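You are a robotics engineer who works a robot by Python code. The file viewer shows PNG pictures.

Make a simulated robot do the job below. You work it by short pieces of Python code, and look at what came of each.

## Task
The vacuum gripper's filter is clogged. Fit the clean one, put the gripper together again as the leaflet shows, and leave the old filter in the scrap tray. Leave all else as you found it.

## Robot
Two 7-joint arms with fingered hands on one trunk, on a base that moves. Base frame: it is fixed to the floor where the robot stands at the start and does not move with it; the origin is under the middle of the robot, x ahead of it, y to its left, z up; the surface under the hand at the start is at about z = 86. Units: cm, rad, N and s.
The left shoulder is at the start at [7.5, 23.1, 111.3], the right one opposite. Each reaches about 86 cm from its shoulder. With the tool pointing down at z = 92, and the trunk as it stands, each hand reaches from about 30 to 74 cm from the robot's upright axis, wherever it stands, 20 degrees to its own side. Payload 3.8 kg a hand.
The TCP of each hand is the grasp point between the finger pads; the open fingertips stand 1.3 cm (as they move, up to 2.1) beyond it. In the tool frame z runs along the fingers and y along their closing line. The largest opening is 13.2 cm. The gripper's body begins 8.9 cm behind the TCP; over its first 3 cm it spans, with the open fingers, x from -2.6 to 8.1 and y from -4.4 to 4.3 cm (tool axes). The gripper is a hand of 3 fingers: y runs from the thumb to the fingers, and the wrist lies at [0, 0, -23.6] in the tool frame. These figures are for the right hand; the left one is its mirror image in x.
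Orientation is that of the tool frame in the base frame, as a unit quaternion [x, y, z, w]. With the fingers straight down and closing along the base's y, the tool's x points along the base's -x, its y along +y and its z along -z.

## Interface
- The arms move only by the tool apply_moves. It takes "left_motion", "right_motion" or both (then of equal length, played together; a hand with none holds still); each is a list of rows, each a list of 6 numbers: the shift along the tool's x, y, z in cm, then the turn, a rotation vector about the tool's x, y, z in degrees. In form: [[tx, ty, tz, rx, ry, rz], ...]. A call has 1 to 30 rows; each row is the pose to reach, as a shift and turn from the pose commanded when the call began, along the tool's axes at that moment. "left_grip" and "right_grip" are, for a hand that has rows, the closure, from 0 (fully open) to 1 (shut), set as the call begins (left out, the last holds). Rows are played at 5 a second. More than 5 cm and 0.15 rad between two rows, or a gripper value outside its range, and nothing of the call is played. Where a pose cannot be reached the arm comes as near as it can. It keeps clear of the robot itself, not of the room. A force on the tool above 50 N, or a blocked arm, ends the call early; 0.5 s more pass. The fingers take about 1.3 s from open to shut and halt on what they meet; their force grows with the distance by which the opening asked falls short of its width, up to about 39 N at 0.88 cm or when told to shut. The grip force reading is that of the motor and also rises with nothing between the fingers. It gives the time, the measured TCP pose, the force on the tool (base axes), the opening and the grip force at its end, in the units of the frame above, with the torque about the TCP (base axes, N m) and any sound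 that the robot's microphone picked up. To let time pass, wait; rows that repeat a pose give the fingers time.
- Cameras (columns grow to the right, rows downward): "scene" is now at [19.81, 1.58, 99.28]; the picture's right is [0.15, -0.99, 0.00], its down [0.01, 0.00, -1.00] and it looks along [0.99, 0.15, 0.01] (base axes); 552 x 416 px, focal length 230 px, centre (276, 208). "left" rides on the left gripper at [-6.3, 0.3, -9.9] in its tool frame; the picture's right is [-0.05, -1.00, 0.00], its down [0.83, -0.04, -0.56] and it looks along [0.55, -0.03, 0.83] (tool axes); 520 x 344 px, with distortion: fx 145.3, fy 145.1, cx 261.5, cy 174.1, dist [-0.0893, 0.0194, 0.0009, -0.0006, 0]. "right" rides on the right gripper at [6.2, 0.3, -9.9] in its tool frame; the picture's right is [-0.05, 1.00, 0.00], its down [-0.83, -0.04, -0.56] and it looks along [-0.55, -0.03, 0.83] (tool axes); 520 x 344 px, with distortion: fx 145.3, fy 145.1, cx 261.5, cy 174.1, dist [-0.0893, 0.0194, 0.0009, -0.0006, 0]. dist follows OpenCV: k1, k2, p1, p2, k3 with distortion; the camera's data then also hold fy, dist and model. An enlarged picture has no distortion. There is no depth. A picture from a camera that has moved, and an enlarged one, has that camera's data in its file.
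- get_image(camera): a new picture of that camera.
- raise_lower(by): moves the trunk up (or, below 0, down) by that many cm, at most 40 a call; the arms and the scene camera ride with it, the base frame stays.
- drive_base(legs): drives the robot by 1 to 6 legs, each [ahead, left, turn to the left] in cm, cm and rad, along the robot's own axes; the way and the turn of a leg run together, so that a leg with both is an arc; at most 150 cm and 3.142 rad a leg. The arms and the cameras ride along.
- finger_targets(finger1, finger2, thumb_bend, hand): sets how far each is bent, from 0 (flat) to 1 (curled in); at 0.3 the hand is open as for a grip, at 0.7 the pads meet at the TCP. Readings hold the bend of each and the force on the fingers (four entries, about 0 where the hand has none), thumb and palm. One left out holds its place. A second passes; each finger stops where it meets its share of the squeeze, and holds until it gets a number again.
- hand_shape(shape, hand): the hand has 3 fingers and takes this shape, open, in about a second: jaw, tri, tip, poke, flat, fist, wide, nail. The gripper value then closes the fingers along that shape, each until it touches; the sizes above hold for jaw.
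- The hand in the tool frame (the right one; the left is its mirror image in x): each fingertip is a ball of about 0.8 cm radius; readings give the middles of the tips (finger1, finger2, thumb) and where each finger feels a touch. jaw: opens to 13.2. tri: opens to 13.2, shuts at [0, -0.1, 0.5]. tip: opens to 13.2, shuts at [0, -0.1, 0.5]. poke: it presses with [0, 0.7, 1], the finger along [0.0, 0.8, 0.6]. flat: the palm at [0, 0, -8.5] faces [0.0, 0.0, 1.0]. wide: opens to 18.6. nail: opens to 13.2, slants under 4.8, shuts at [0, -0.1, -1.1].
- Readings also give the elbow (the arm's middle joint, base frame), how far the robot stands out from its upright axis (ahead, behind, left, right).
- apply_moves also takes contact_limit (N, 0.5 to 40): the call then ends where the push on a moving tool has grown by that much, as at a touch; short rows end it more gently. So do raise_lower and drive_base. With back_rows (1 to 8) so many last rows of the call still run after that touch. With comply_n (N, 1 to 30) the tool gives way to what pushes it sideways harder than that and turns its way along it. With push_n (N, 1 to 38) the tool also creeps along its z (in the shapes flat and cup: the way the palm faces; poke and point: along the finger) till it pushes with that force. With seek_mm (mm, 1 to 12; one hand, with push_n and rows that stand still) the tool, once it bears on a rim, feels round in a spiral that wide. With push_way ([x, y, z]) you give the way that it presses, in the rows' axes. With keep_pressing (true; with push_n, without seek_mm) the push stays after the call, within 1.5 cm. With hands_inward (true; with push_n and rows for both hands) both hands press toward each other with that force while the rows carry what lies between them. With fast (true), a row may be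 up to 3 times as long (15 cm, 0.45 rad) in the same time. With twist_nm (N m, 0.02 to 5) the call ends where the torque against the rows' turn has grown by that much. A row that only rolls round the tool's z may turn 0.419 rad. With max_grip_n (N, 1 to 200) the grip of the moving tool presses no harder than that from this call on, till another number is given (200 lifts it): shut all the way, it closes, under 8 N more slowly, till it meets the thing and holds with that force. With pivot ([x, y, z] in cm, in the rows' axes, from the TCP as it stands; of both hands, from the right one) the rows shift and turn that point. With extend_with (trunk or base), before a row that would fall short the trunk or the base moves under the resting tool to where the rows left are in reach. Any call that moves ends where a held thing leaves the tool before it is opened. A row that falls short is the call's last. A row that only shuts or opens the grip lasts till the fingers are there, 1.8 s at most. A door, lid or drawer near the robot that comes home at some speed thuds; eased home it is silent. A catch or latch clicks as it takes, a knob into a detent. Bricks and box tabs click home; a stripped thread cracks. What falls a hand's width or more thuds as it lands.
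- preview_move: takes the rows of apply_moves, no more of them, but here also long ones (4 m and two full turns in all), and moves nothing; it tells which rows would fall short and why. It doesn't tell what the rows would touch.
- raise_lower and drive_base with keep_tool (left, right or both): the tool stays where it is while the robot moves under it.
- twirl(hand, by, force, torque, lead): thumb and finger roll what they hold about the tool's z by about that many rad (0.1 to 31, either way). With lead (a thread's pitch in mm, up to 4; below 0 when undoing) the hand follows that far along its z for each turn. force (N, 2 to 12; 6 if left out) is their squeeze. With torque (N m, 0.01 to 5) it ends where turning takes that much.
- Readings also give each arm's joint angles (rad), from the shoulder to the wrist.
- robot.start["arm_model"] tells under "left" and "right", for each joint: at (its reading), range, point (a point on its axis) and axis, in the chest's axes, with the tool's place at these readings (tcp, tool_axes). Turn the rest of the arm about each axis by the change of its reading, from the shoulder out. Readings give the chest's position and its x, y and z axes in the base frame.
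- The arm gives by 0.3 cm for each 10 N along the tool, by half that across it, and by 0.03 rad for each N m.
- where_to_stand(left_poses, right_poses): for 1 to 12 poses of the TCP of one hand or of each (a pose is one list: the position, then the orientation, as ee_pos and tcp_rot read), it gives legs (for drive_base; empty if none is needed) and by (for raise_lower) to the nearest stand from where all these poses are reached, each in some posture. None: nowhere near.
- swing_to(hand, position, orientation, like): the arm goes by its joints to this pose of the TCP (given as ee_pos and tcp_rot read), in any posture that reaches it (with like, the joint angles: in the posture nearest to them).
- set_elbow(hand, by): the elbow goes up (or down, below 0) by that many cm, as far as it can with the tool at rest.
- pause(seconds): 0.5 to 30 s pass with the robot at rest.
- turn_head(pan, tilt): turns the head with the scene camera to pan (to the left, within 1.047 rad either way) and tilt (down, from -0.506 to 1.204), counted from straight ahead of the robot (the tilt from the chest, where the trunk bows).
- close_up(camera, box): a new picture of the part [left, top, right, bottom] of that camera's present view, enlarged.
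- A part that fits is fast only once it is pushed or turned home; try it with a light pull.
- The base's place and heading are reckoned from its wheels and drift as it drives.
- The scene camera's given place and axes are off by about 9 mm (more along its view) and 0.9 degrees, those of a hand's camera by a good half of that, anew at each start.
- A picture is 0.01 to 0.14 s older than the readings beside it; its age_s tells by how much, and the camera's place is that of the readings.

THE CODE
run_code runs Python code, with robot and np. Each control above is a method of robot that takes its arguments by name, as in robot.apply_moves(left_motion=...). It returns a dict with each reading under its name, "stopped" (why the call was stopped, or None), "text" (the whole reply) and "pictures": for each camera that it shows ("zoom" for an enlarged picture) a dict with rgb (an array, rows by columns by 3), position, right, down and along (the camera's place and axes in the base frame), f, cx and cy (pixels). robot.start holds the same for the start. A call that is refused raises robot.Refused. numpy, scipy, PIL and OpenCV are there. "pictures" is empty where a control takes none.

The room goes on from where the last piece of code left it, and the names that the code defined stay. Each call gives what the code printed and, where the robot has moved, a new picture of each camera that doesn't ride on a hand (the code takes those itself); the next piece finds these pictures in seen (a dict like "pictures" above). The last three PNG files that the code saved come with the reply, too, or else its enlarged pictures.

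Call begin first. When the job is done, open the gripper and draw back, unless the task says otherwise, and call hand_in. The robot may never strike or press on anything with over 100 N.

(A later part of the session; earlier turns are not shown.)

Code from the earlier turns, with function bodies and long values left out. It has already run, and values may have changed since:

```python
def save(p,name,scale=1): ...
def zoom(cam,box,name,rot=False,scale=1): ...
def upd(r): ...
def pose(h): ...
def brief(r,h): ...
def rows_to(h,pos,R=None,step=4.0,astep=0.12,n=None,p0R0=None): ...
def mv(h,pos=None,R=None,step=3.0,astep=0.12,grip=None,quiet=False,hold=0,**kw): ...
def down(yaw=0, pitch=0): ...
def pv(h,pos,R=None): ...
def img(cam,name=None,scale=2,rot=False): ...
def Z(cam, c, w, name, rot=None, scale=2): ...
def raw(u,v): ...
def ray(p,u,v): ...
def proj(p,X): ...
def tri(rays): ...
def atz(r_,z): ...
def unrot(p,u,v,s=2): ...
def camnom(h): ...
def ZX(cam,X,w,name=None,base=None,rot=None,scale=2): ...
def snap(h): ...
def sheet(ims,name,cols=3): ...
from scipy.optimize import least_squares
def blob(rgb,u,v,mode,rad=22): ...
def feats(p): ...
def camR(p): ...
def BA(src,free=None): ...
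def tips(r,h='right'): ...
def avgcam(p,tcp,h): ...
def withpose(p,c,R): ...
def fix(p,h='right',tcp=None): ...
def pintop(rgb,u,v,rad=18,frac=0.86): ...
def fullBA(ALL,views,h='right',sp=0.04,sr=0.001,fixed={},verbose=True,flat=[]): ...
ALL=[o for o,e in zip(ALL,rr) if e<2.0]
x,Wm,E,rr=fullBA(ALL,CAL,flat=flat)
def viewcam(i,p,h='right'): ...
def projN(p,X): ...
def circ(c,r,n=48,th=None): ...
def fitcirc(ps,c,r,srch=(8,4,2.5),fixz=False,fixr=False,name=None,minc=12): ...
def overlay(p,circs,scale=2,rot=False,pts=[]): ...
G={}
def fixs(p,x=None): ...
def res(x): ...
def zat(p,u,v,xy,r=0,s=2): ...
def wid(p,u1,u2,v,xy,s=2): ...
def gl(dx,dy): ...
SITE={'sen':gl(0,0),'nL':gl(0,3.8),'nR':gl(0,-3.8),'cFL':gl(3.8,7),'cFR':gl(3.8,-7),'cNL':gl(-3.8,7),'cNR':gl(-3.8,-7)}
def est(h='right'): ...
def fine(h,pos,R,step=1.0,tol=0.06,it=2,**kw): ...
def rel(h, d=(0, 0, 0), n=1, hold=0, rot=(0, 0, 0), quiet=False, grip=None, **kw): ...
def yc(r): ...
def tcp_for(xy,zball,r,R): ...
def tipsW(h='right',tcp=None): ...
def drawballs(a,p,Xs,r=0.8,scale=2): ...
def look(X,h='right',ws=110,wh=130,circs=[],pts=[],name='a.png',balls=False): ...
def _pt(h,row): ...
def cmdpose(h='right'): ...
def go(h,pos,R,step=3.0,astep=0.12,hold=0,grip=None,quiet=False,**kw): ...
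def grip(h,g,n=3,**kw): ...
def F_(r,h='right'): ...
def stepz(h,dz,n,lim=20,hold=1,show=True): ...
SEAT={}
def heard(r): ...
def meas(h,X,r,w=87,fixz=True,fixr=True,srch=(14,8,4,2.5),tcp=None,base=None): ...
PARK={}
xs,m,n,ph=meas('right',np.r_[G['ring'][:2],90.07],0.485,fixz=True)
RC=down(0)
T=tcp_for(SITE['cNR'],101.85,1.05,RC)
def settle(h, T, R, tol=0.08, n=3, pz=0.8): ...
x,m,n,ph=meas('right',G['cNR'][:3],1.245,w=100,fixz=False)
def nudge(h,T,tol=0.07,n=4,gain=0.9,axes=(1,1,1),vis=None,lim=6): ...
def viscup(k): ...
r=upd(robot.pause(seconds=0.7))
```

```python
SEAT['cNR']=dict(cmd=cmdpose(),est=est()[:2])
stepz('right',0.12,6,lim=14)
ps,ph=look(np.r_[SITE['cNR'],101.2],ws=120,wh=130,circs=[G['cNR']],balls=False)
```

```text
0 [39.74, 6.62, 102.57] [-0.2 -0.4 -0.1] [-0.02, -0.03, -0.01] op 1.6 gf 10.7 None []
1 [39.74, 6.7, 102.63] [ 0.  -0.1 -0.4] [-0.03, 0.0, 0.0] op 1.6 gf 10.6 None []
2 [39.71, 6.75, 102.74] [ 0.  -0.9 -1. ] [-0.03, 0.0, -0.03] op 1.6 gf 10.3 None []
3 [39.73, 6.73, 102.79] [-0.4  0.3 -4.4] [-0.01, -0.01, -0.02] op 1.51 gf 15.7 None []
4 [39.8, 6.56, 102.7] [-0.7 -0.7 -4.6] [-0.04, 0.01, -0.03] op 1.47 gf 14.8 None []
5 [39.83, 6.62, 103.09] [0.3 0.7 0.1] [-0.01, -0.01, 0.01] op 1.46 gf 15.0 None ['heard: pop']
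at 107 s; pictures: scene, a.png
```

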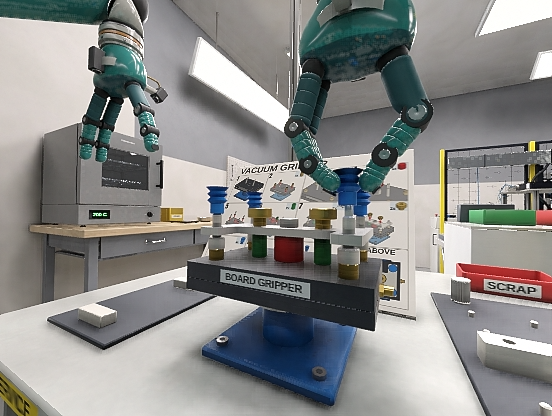

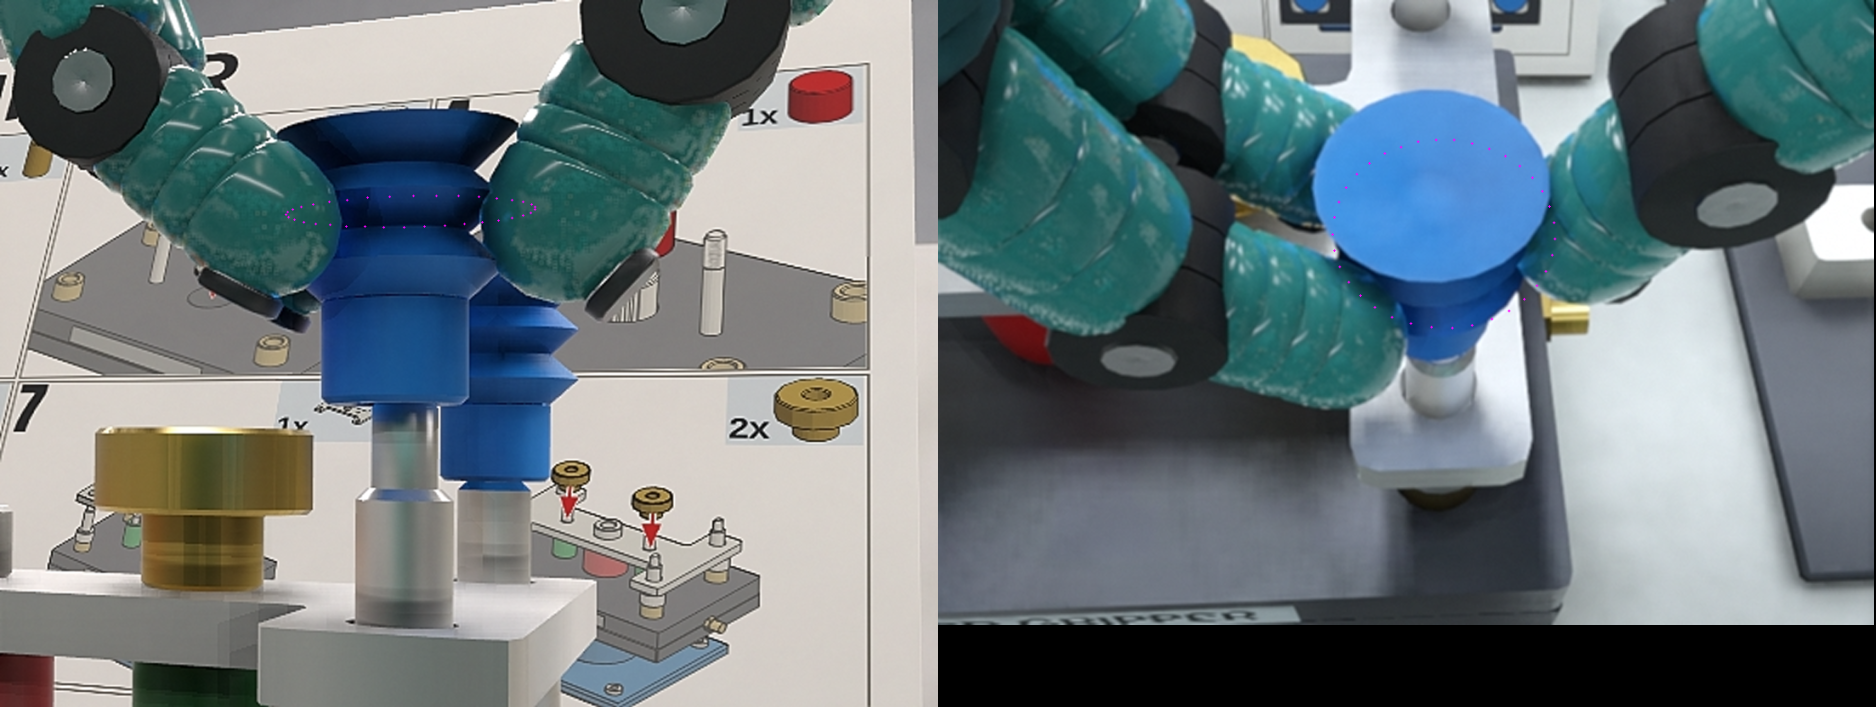

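```python
rel('right',(0,0,2.0),n=8,hold=1)
ps,ph=look(np.r_[SITE['cNR'],101.7],ws=120,wh=130)
q=fixs(ps,np.zeros(6))
for n in Wm:
    if len(n)==2 and n[0] in 'abc':
        ps_=[viewcam(o[0],o[1]) for o in ALL if o[2]==n and o[0]>=10]
        if ps_:
            x,m,k=fitcirc(ps_,Wm[n],0.3,srch=(5,3,2)); print(n,x,round(m,2),k)
```

```text
right t 109.3 stop: None | ee_pos=[39.75, 6.58, 105.01] tcp_rot=[0.001, 1.0, 0.002, 0.0] ft_force=[-0.6, -0.1, 0.7] moment=[0.0, 0.03, 0.0] opening=1.46 grip_force=14.9
   > right joints allow a turn about the tool's z of: [3.316, -2.967]
a0 [42.542 -5.932 87.273  0.296] 0.22 96
a1 [ 42.41  -11.939  87.293   0.296] 0.24 192
a2 [ 42.272 -17.941  87.306   0.297] 0.24 192
a3 [ 22.437 -71.799   1.371   1.357] 0.12 48
b0 [53.765 -6.193 87.28   0.297] 0.06 96
b1 [ 53.617 -12.205  87.294   0.295] 0.24 192
b2 [ 53.47  -18.199  87.325   0.297] 0.02 192
b3 [ 53.334 -24.2    87.336   0.298] 0.23 96
c0 [59.361 -6.336 87.293  0.346] 0.23 192
c1 [ 59.214 -12.338  87.311   0.346] 0.25 192
c2 [ 59.066 -18.336  87.326   0.346] 0.23 192
c3 [ 58.921 -24.326  87.344   0.346] 0.24 192
at 109 s; pictures: scene, a.png
```

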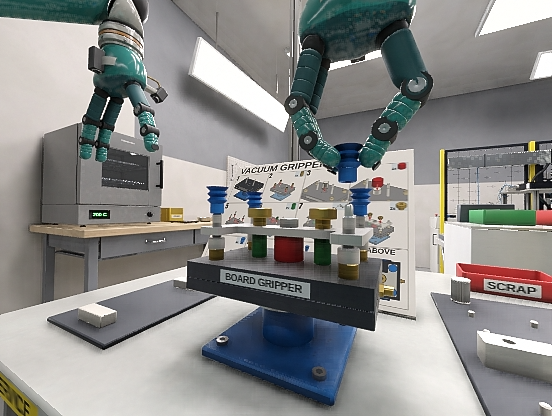

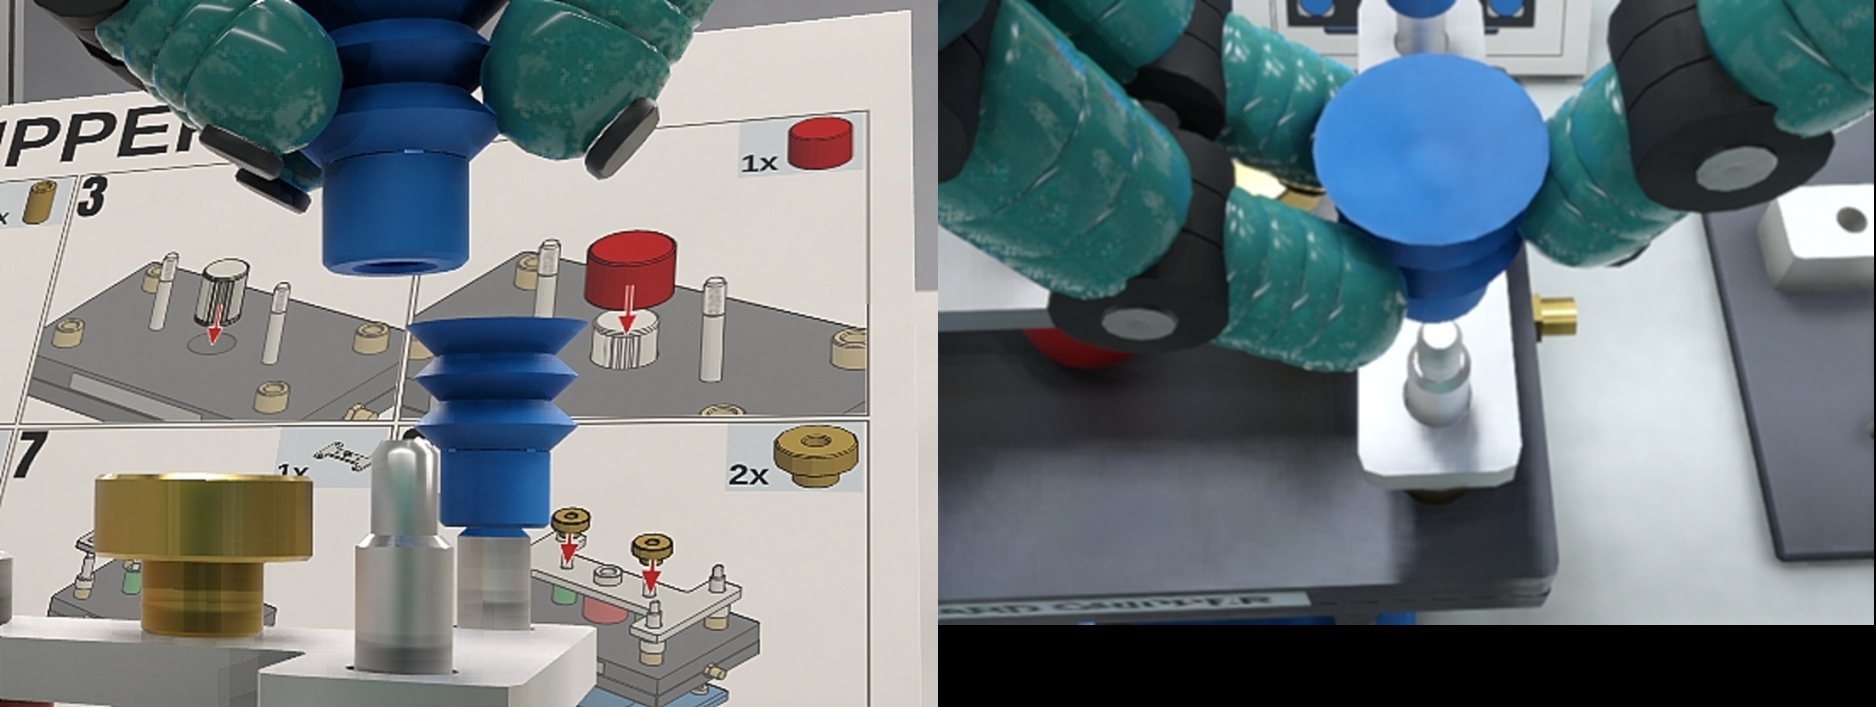

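```python
PIN={n:np.r_[Wm[n][:2]-[0.025,0],87.31,0.346 if n[0]=='c' else 0.296] for n in Wm if len(n)==2 and n[0] in 'abc'}
HOLE={}
for n in ['h0','h1','h2','h3']:
    ps_=[viewcam(o[0],o[1]) for o in ALL if o[2]==n and o[0]>=9]
    x,m,k=fitcirc(ps_,Wm[n],0.43,srch=(5,3,2)); HOLE[n]=x; print(n,x,m)
USED=set()
def vloc(h,LM,maxn=5,verbose=False,w=87,srch=(12,6,3,2)):
    # returns error of est(): apparent minus true position
    b=camnom(h); bc=fix(b,h,pose(h)); cp=bc['position']; tp=tipsW(h)
    cand=sorted(LM,key=lambda n:np.linalg.norm(LM[n][:3]-cp)); A=[];B=[];got=[]
    for n in cand:
        X=LM[n]; d=X[:3]-cp
        if d@bc['along']/np.linalg.norm(d)<0.62: continue
        u,v=proj(bc,X[:3])
        if not(40<u<480 and 25<v<320): continue
        c=np.asarray(b['rgb'])[int(v)-3:int(v)+4,int(u)-3:int(u)+4].reshape(-1,3).astype(float).mean(0)
        if c[1]-c[0]>22 or c[2]-c[0]>35: continue
        p=fix(ZX(h,X[:3],w,base=bc),h,pose(h))
        try: x,m,k=fitcirc([p],X[:3],X[3],srch=srch,fixz=True,fixr=True)
        except Exception: continue
        e=x[:2]-X[:2]
        if verbose: print('   ',n,e,round(m,2),k)
        if m>0.6 or k<34 or np.linalg.norm(e)>0.35: continue
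        sl=d[:2]/d[2]; A+= [[1,0,-sl[0]],[0,1,-sl[1]]]; B+=list(e); got.append(n)
        if len(got)>=maxn: break
    if not got: print('  vloc: nothing'); return np.zeros(3)
    A=np.array(A);B=np.array(B)
    s=least_squares(lambda x:np.r_[(A@x-B)/0.02,x/0.06],np.zeros(3),loss='soft_l1')
    if verbose: print('  vloc',got,s.x)
    return s.x
def matLM(): return {**{n:v for n,v in PIN.items() if n not in USED},**HOLE}
def heldtop(h,r,off0,w=100,srch=(20,10,5,2.5),fixz=False):
    p,Rt,b=est(h); x,m,n,ph=meas(h,p+Rt.apply(off0),r,w=w,fixz=fixz,srch=srch)
    p,Rt,b=est(h); o=Rt.inv().apply(x[:3]-p); print('  held top in tool',o,round(m,2),n); return o
offC=heldtop('right',1.245,[0,0.2,-0.65])
go('right',[41,2,108],RC)
upd(robot.turn_head(pan=-0.45,tilt=0.2))
go('right',[42.4,-12,104],RC)
def Tpin(n,off,ztop,R): return np.r_[PIN[n][:2],ztop]-R.apply(off)
T=Tpin('a1',offC,86.6+2.88,RC); print(T)
go('right',T+[0,0,2.6],RC,step=2,hold=2)
print(vloc('right',matLM(),verbose=True))
nudge('right',T+[0,0,2.6],vis=lambda:vloc('right',matLM()),axes=(1,1,0))
ps,ph=look(PIN['a1'][:3]+[0,0,1.5],ws=110,wh=160,circs=[PIN['a1']])
```

```text
h0 [48.151 -6.061 88.891  0.444] 0.23862706481002322
h1 [ 48.012 -12.07   88.927   0.441] 0.24448339998819307
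h2 [ 47.868 -18.07   88.925   0.442] 0.24669819503869517
h3 [ 47.728 -24.082  88.898   0.441] 0.21887624425755037
  held top in tool [-0.105  0.275 -0.703] 0.46 48
right t 110.2 stop: None | ee_pos=[41.06, 2.07, 107.98] tcp_rot=[0.001, 1.0, 0.002, 0.0] ft_force=[-0.1, -0.4, 0.3] moment=[-0.01, 0.0, 0.04] opening=1.46 grip_force=14.6
   > right joints allow a turn about the tool's z of: [3.491, -2.967]
right t 113.2 stop: None | ee_pos=[42.48, -12.18, 104.06] tcp_rot=[0.0, 1.0, 0.002, 0.001] ft_force=[-0.6, 0.8, 0.0] moment=[0.01, -0.01, 0.01] opening=1.43 grip_force=14.4
   > right joints allow a turn about the tool's z of: [3.491, -2.793]
[ 42.299 -12.218  88.777]
right t 115.2 stop: None | ee_pos=[41.99, -12.22, 91.25] tcp_rot=[0.001, 1.0, 0.001, 0.0] ft_force=[0.5, 0.3, 0.8] moment=[0.0, -0.01, 0.02] opening=1.43 grip_force=10.3
   > right joints allow a turn about the tool's z of: [3.142, -2.793]
    a0 [-0.039 -0.002] 0.24 48
    a2 [-0.035 -0.003] 0.25 48
    h1 [-0.063  0.002] 0.26 48
    a3 [-0.034  0.004] 0.24 48
    h3 [-0.316 -0.122] 0.47 16
    b1 [-0.044 -0.005] 0.21 48
  vloc ['a0', 'a2', 'h1', 'a3', 'b1'] [-0.034 -0.003 -0.009]
[-0.034 -0.003 -0.009]
  nudged 2 err [ 0.032 -0.064  0.047] tilt deg [-0.014  0.088]
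at 117 s; pictures: scene, a.png
```

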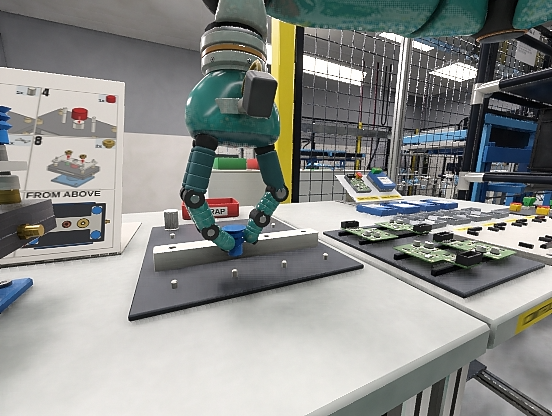

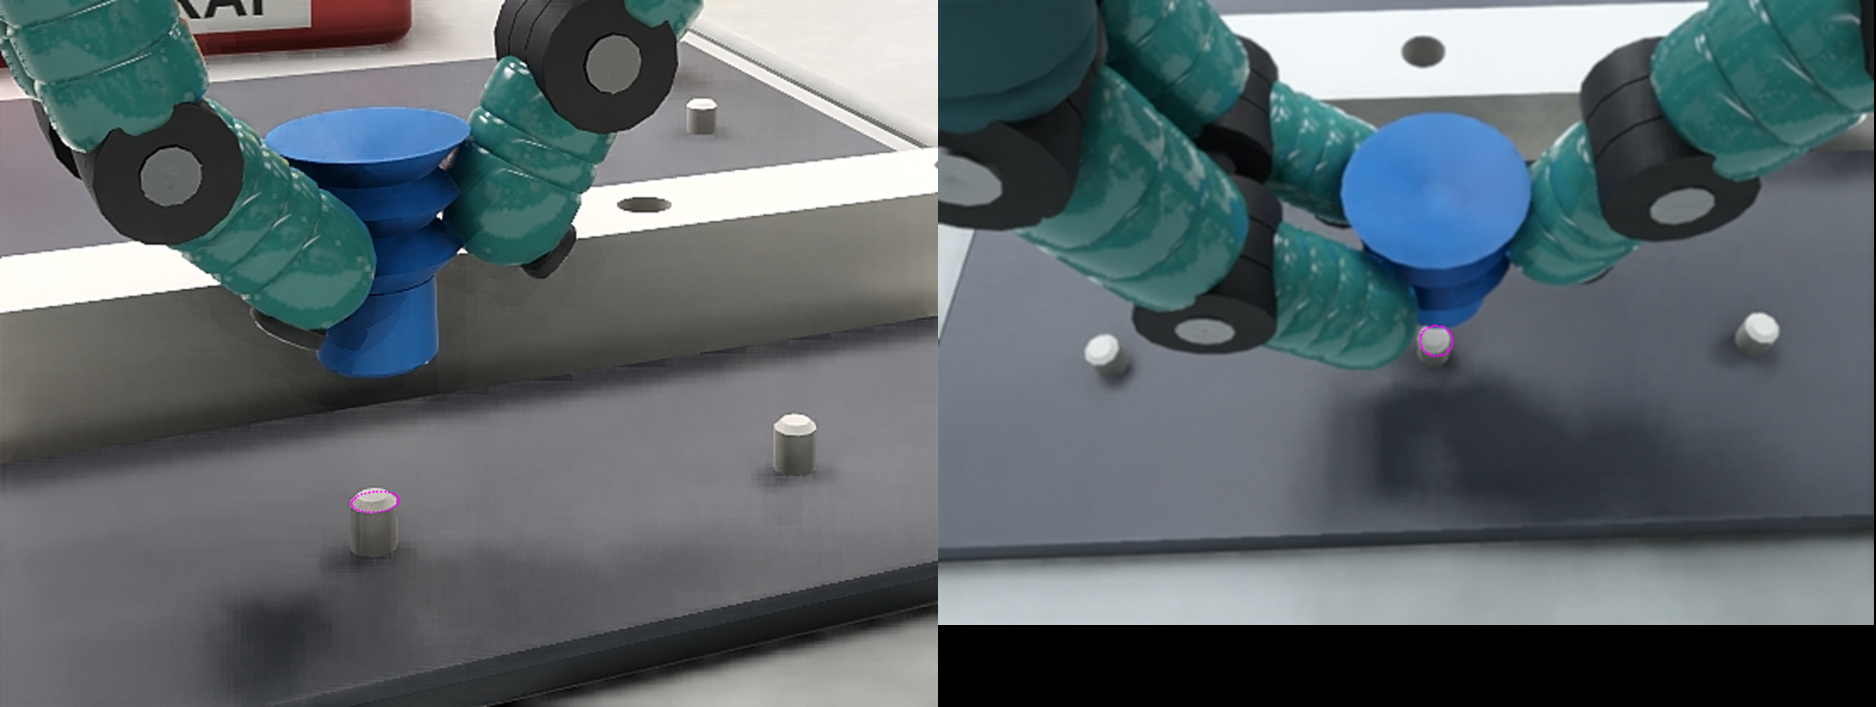

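```python
rel('right',(0,0,-1.5),n=5,hold=1,contact_limit=3)
nudge('right',T+[0,0,1.1],vis=lambda:vloc('right',matLM()),axes=(1,1,0))
p,Rt,b=est(); top=p+Rt.apply(offC); bot=np.r_[top-[0,0,2.88],0.74]
ps,ph=look(PIN['a1'][:3]+[0,0,1.2],ws=92,wh=100,circs=[PIN['a1'],bot,np.r_[top,1.245]])
```

```text
right t 118.3 stop: None | ee_pos=[42.31, -12.39, 89.79] tcp_rot=[0.001, 1.0, 0.001, 0.0] ft_force=[-0.2, 0.2, 0.8] moment=[0.0, 0.01, -0.02] opening=1.41 grip_force=12.8
   > right joints allow a turn about the tool's z of: [3.142, -2.793]
  nudged 1 err [-0.024  0.002 -0.027] tilt deg [0.021 0.088]
at 119 s; pictures: scene, a.png
```

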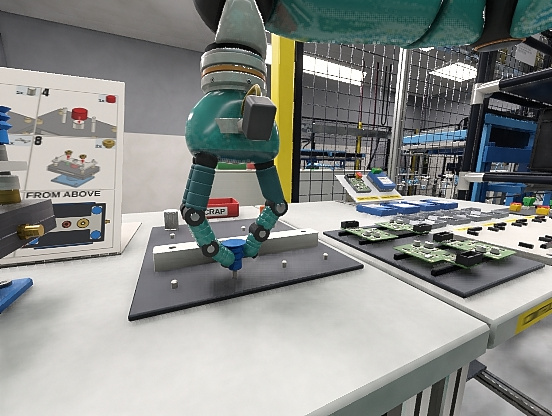

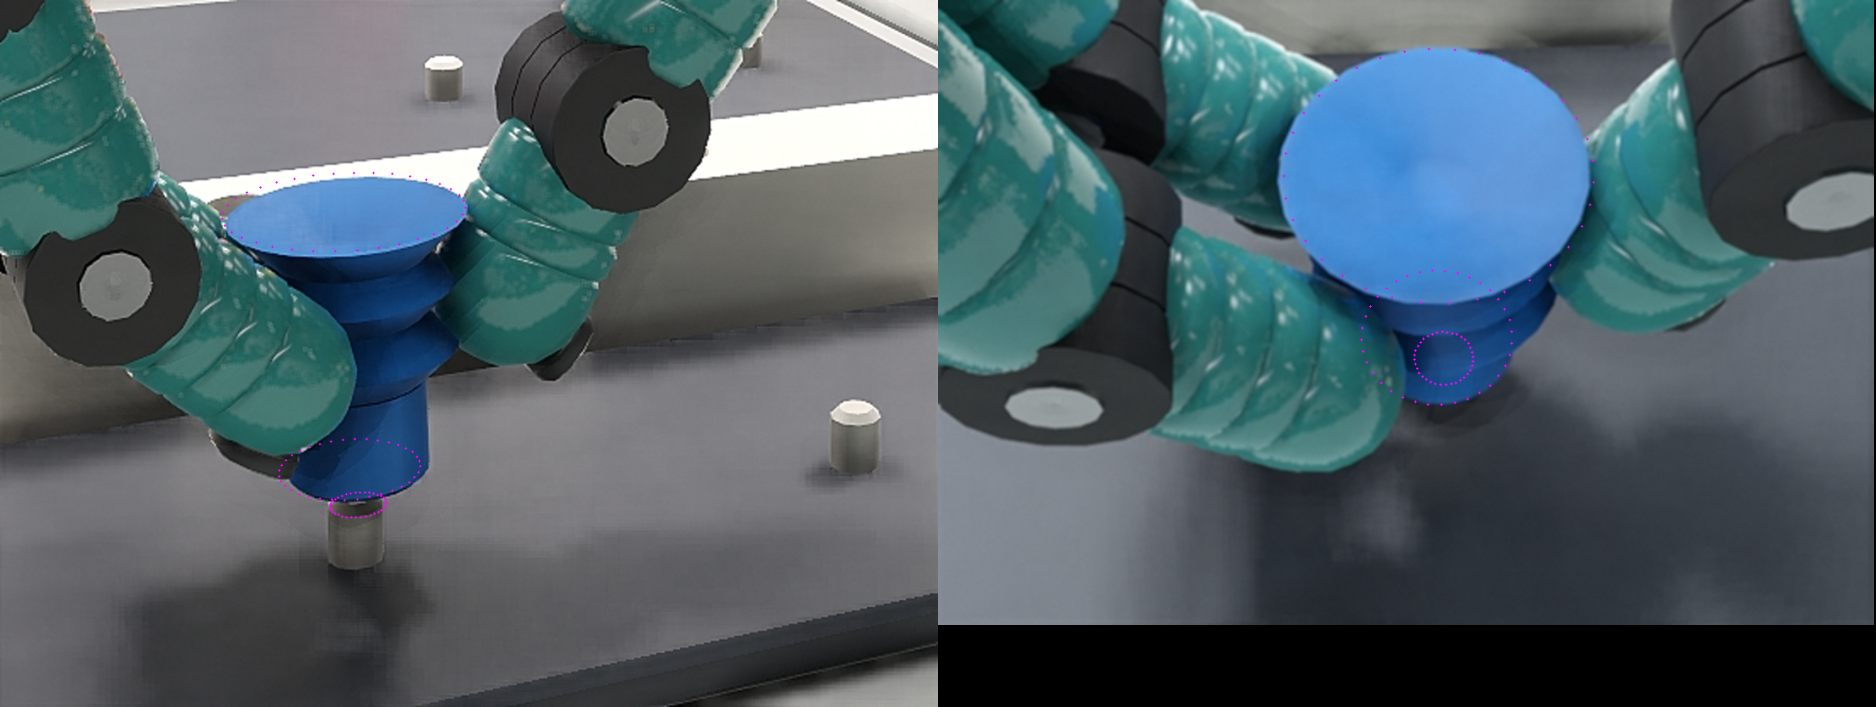

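```python
r=rel('right',(0,0,-1.25),n=9,contact_limit=2.5)
r=upd(robot.pause(seconds=0.6)); print(F_(r),est()[0]-T)
ps,ph=look(PIN['a1'][:3]+[0,0,0.7],ws=92,wh=100,circs=[np.r_[PIN['a1'][:2],86.6,0.74]])
```

```text
right t 121.5 stop: stopped in row 9 (right hand): the force on the tool changed by as much as was asked; the commanded pose now lies on the row's line, as far along as the tool got | ee_pos=[42.24, -12.18, 88.85] tcp_rot=[0.001, 1.0, 0.001, 0.0] ft_force=[-0.1, 0.5, 1.2] moment=[0.0, -0.01, -0.01] opening=1.42 grip_force=14.4
   > right joints allow a turn about the tool's z of: [3.142, -2.793] / stopped in row 9 (right hand): the force on the tool changed by as much as was asked; the commanded pose now lies on the row's line, as far along as the tool got
[ 0.45 -0.36  0.97] [-0.052  0.135  0.075]
at 122 s; pictures: scene, a.png
```

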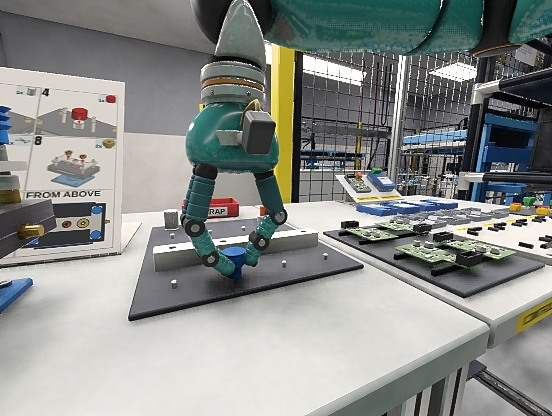

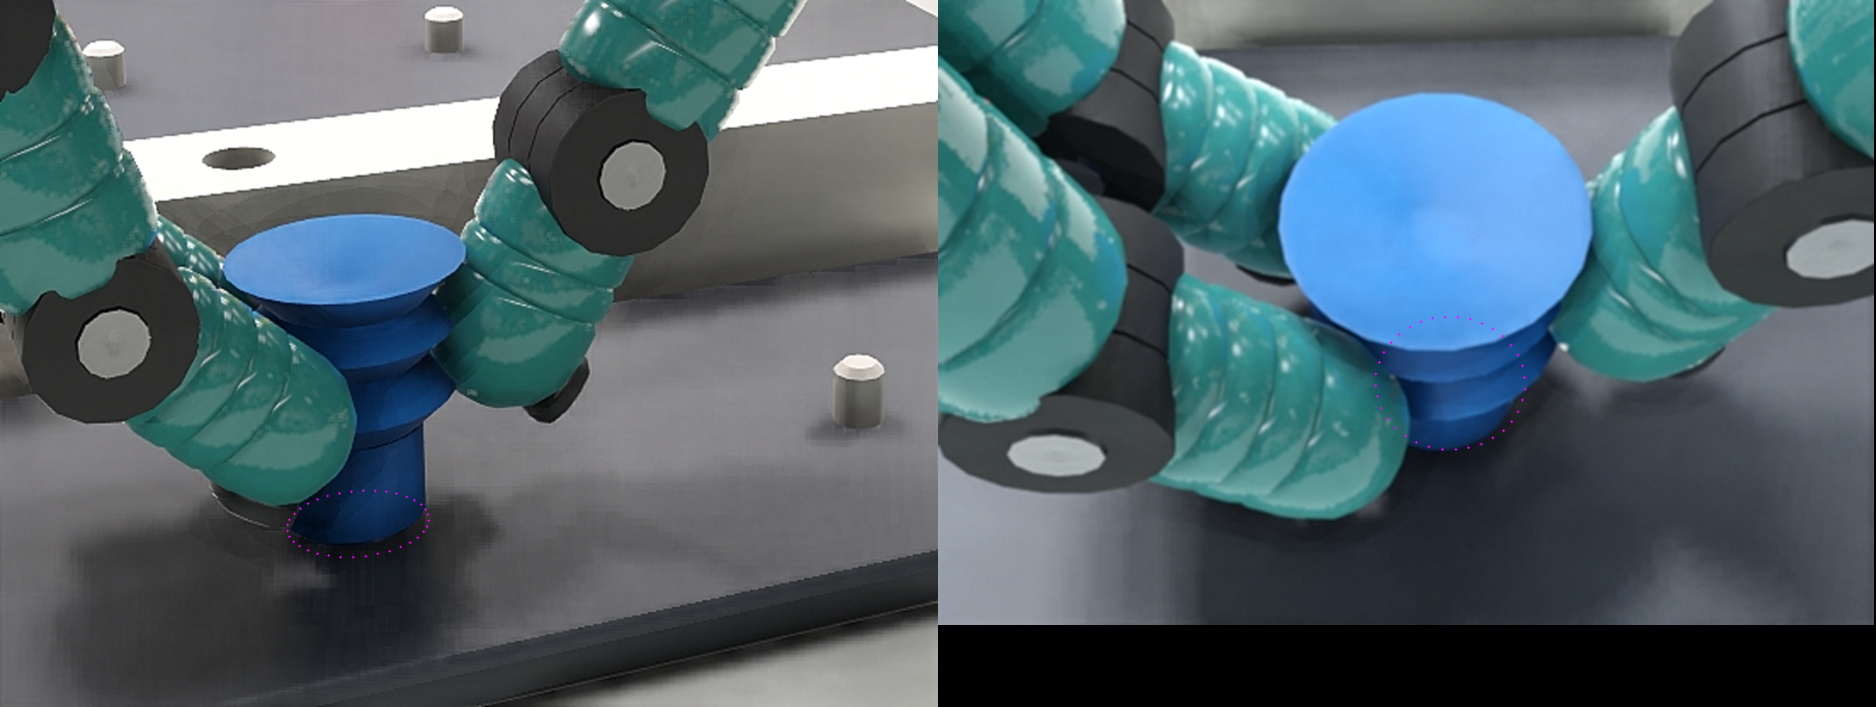

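```python
def release(h,g,up=4):
    r=upd(robot.apply_moves(**{h+'_motion':[[0]*6]*3,h+'_grip':g}))
    r=rel(h,(0,0,up),n=int(np.ceil(up/0.8)),quiet=True); print('  released, opening',r[h+'_opening'],r['stopped'],heard(r))
def head(where):
    upd(robot.turn_head(pan=0.45,tilt=0.0) if where=='g' else robot.turn_head(pan=-0.45,tilt=0.2))
release('right',0.68); USED.add('a1'); PARK['cNR']='a1'
x,m,n,ph=meas('right',np.r_[PIN['a1'][:2],89.5],1.245,w=100,fixz=False); print('parked cup',x,m,x[:3]-vloc('right',matLM()))
look(PIN['a1'][:3]+[0,0,0.7],ws=92,wh=100,name='b.png')
def cup_off(k):
    T=tcp_for(SITE[k],101.85,1.05,RC)
    p=est()[0]
    go('right',[p[0],p[1],107.5],RC,quiet=True)
    head('g')
    go('right',np.r_[T[:2],107.5],RC,quiet=True,grip=0.68)
    go('right',T+[0,0,2.6],RC,step=1,hold=1,quiet=True)
    nudge('right',T+[0,0,2.6],vis=viscup(k),tol=0.15,axes=(1,1,0))
    r=rel('right',(0,0,-(est()[0][2]-T[2])),n=5,hold=1,contact_limit=4,quiet=True); assert not r['stopped'],r['stopped']
    nudge('right',T,vis=viscup(k))
    r=grip('right',1.0,max_grip_n=15)
    SEAT[k]=dict(est=est()[:2])
    r=rel('right',(0,0,1.2),n=10,contact_limit=14); assert not r['stopped'],r['stopped']
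    r=rel('right',(0,0,1.5),n=5,hold=1,quiet=True)
    return heldtop('right',1.245,[-0.05,0.25,-0.68])
offC=cup_off('cFR')
look(np.r_[SITE['cFR'],102],ws=110,wh=130)
```

```text
released, opening 4.24 None []
parked cup [ 42.378 -11.878  89.647   1.245] 0.12505166247041208 [ 42.338 -11.915  89.655]
  nudged 0 err [-0.05  -0.149 -0.073] tilt deg [0.053 0.096]
  nudged 1 err [-0.018 -0.027 -0.034] tilt deg [-0.009  0.088]
right t 135.2 stop: None | ee_pos=[47.41, 6.41, 102.42] tcp_rot=[0.001, 1.0, 0.001, 0.0] ft_force=[-0.1, 0.5, 0.3] moment=[-0.02, 0.0, 0.01] opening=1.51 grip_force=11.7
   > right joints allow a turn about the tool's z of: [3.665, -2.793]
   tips [[1.23, 1.55, 0.56], [-1.2, 1.65, 0.49], [-0.01, -1.52, 0.41]] ff [5.2, 4.1, 0.1, 0.0, 9.5, 0.0]
right t 137.6 stop: None | ee_pos=[47.21, 6.61, 103.47] tcp_rot=[0.001, 1.0, 0.001, 0.0] ft_force=[0.0, 0.5, 0.6] moment=[0.0, -0.01, -0.03] opening=1.3 grip_force=15.1
   > right joints allow a turn about the tool's z of: [3.665, -2.793] / heard: pop
  held top in tool [-0.097  0.326 -0.717] 0.29 46
at 139 s; pictures: scene, b.png, a.png
```

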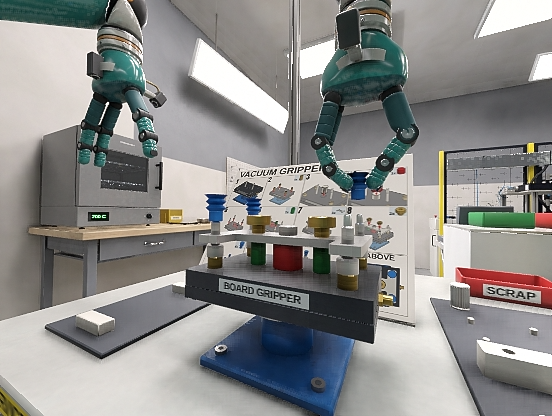

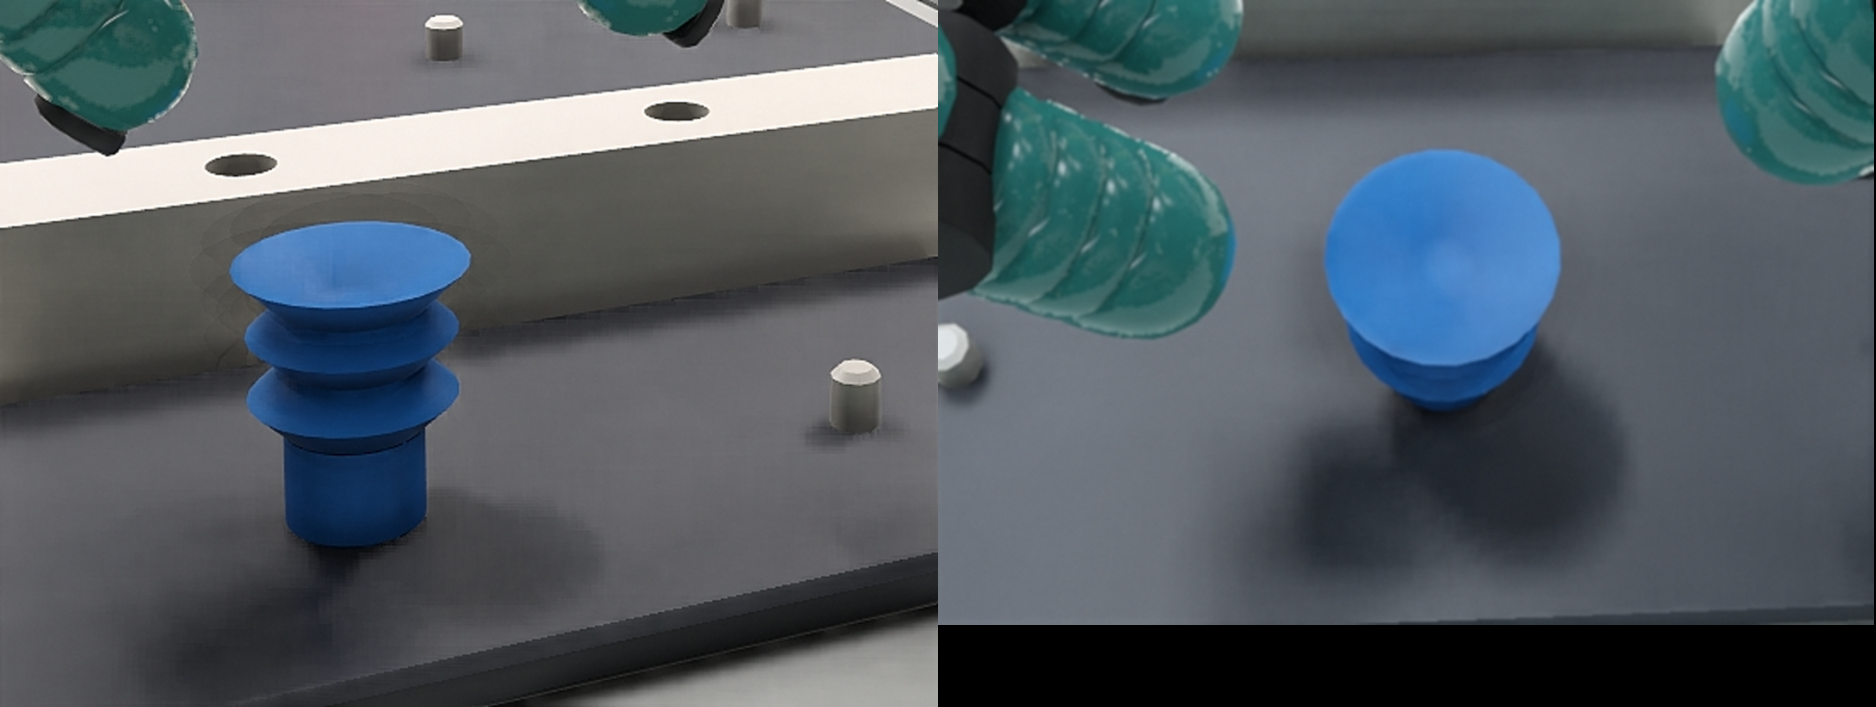

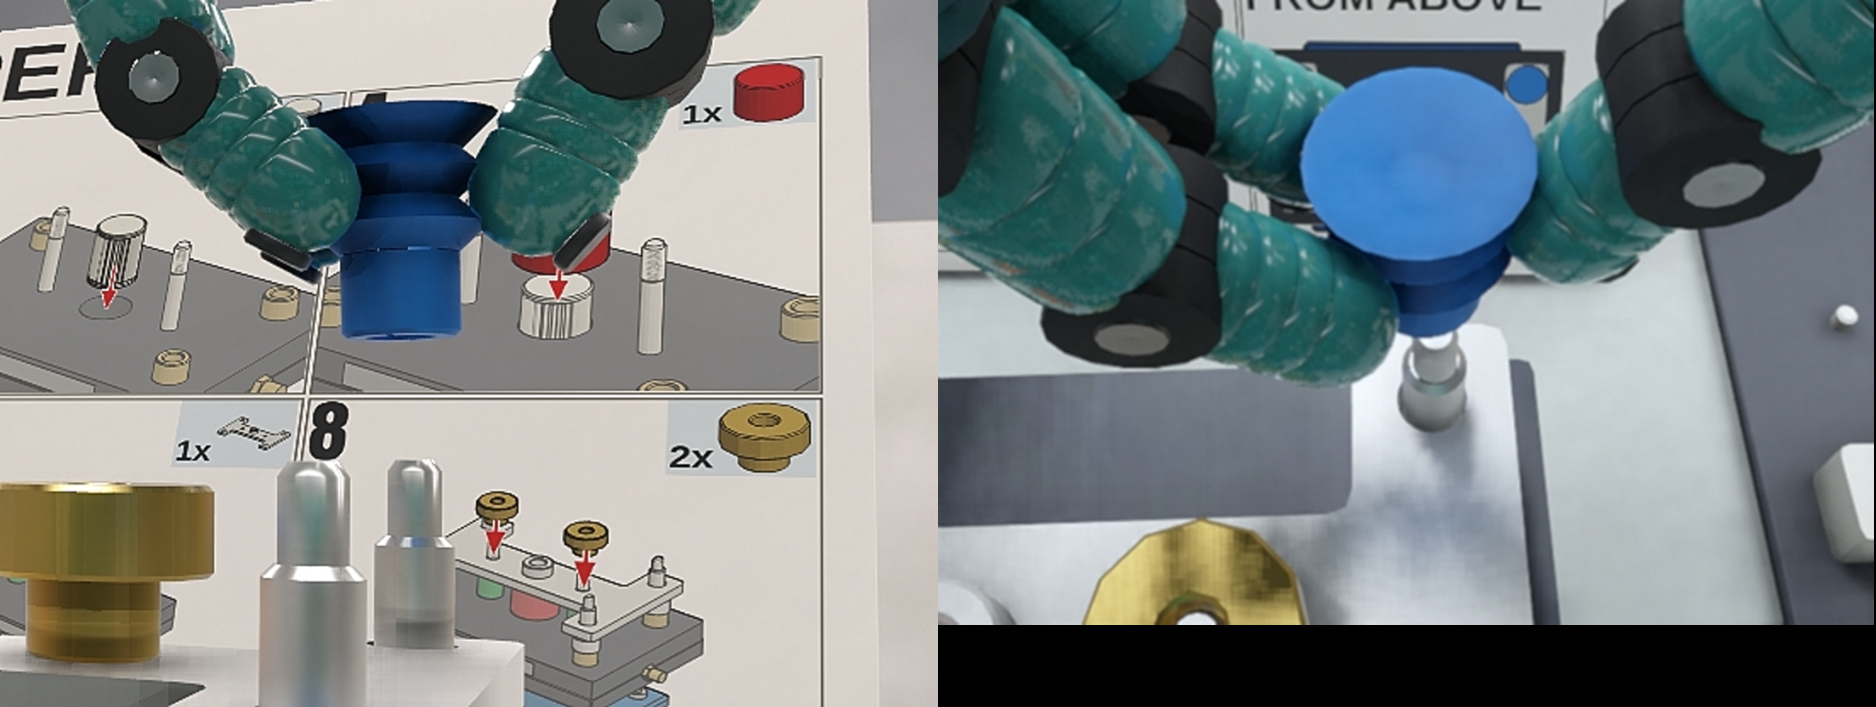

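```python
def park(n,off,ztop,R,show=True,rbot=0.74,hgt=2.92):
    T=Tpin(n,off,ztop,R); p=est()[0]
    go('right',[p[0],p[1],107.0],R,quiet=True)
    go('right',[T[0],min(T[1]+4,-8),106],R,quiet=True)
    head('m')
    go('right',T+[0,0,6],R,quiet=True)
    go('right',T+[0,0,1.5],R,step=1,hold=2,quiet=True,contact_limit=4)
    nudge('right',T+[0,0,1.1],vis=lambda:vloc('right',matLM()),tol=0.06)
    p,Rt,b=est(); top=p+Rt.apply(off)
    if show: look(PIN[n][:3]+[0,0,1.2],ws=92,wh=100,circs=[PIN[n],np.r_[top-[0,0,hgt],rbot]],name='c.png')
    r=rel('right',(0,0,-1.3),n=9,contact_limit=2.5,quiet=True)
    r=upd(robot.pause(seconds=0.6)); e=est()[0]-T; print('  down: force',F_(r),'err',e)
    return e
e=park('b3',offC,89.6,RC)
if e[2]<0.22:
    release('right',0.68); USED.add('b3'); PARK['cFR']='b3'
    look(PIN['b3'][:3]+[0,0,0.7],ws=92,wh=100,name='b.png')
```

```text
nudged 2 err [ 0.025  0.011 -0.041] tilt deg [-0.016  0.068]
  down: force [0.28 0.18 0.71] err [-0.094  0.067 -0.113]
  released, opening 4.28 None []
at 155 s; pictures: scene, c.png, b.png
```

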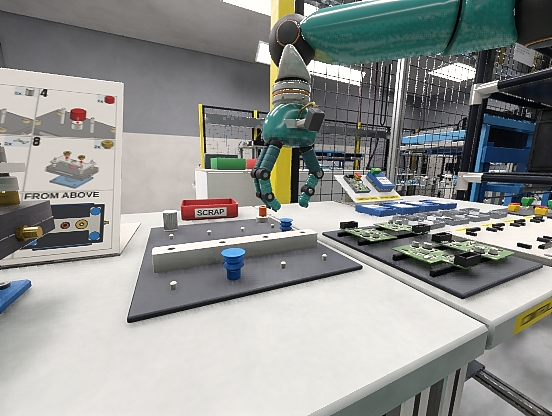

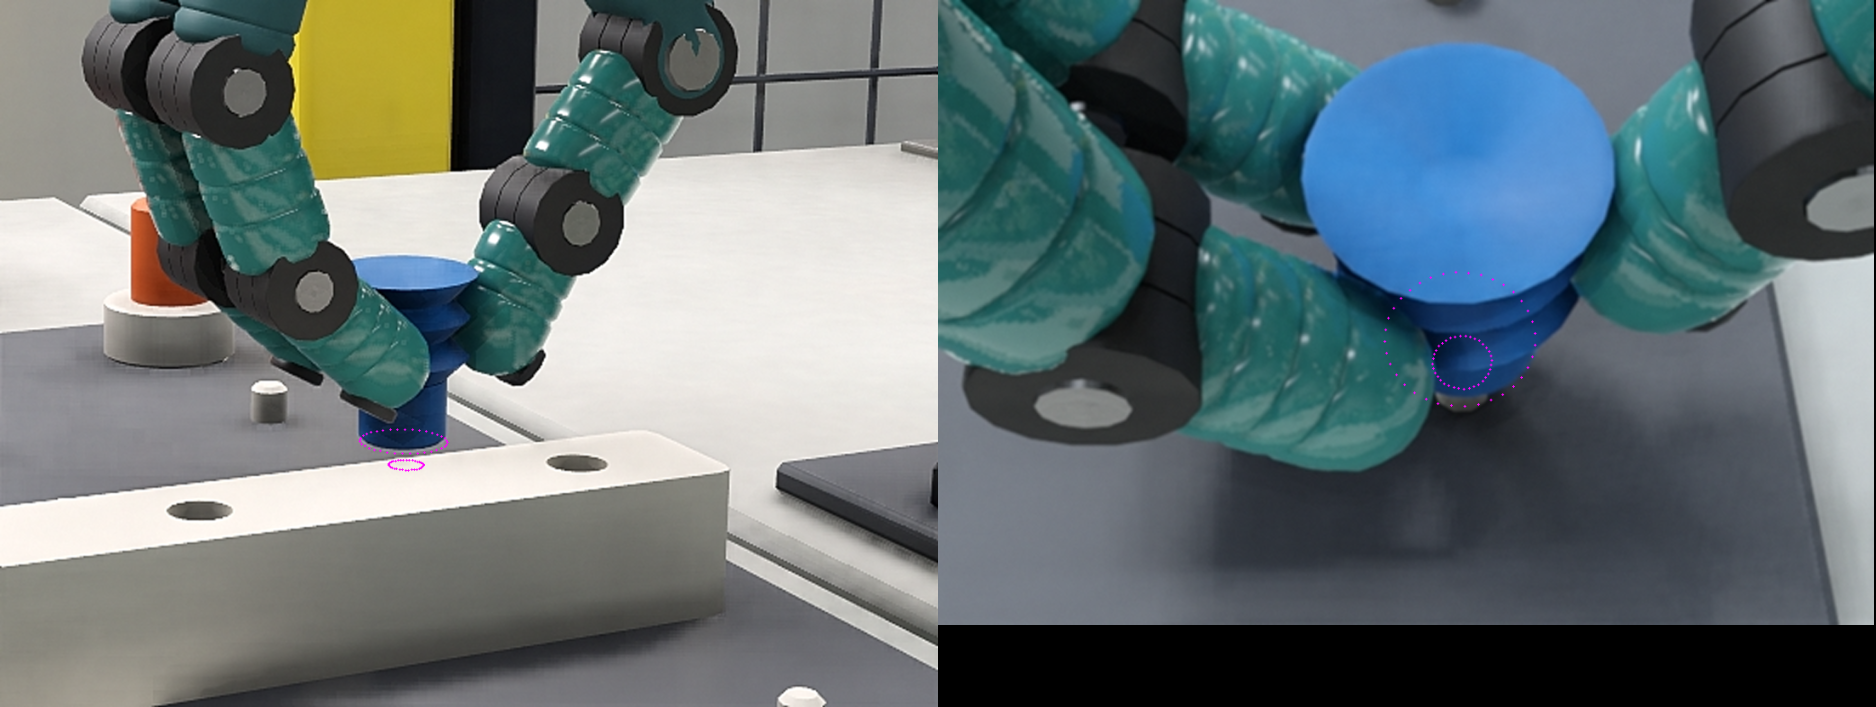

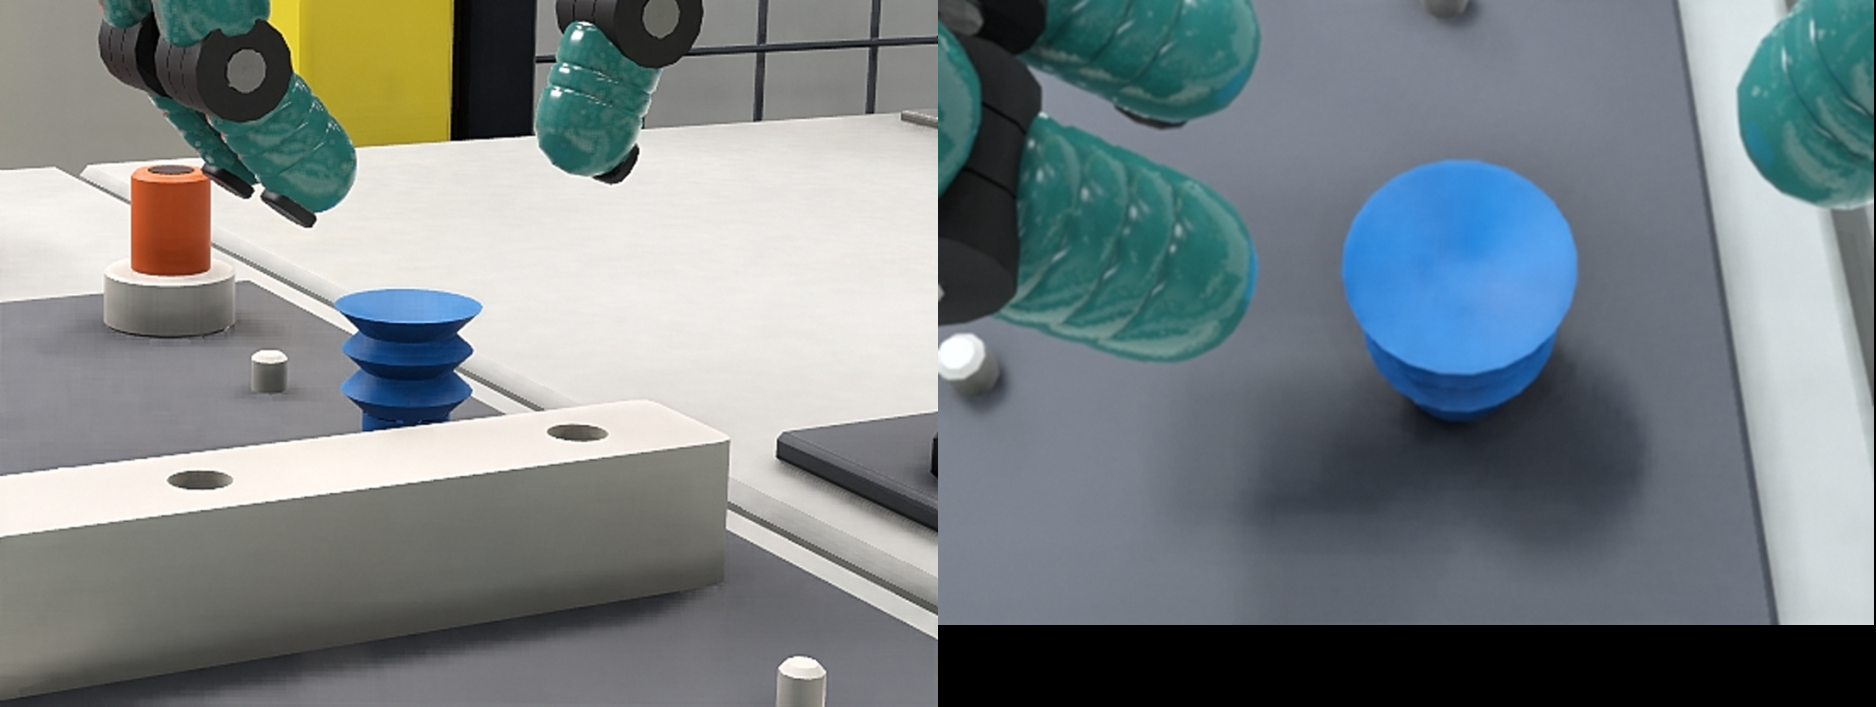

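```python
go('right',[48,-10,107.5],RC,quiet=True)
t=robot.preview_move(right_motion=rows_to('right',np.r_[SITE['cNL'],107.5],RC,n=8)+rows_to('right',np.r_[SITE['cNL'],102],RC,n=1))['text']; print(t)
if t.startswith('every'):
    offC=cup_off('cNL')
    look(np.r_[SITE['cNL'],102],ws=110,wh=130)
```

```text
every row is in reach
right fingertips at the last pose, as now bent (base frame): [[39.2, 23.9, 101.6], [41.6, 23.9, 101.6], [40.4, 18.0, 101.7]]
  nudged 0 err [ 0.081  0.119 -0.063] tilt deg [0.002 0.081]
  nudged 0 err [ 0.063 -0.064 -0.004] tilt deg [0.08  0.142]
right t 166.7 stop: None | ee_pos=[40.12, 20.51, 102.52] tcp_rot=[0.001, 1.0, 0.001, 0.0] ft_force=[-0.7, -0.1, 0.3] moment=[-0.01, 0.03, -0.04] opening=1.58 grip_force=10.8
   > right joints allow a turn about the tool's z of: [3.491, -2.793]
   tips [[1.19, 1.46, 0.59], [-1.21, 1.61, 0.54], [-0.05, -1.58, 0.27]] ff [5.1, 3.6, 0.0, 0.1, 8.8, 0.0]
right t 169.1 stop: None | ee_pos=[40.21, 20.7, 103.55] tcp_rot=[0.001, 1.0, 0.001, 0.0] ft_force=[0.0, 0.1, 0.4] moment=[0.04, 0.0, 0.02] opening=1.38 grip_force=15.2
   > right joints allow a turn about the tool's z of: [3.491, -2.793] / heard: pop
  held top in tool [ 0.033  0.29  -0.757] 0.48 47
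at 170 s; pictures: scene, a.png
```

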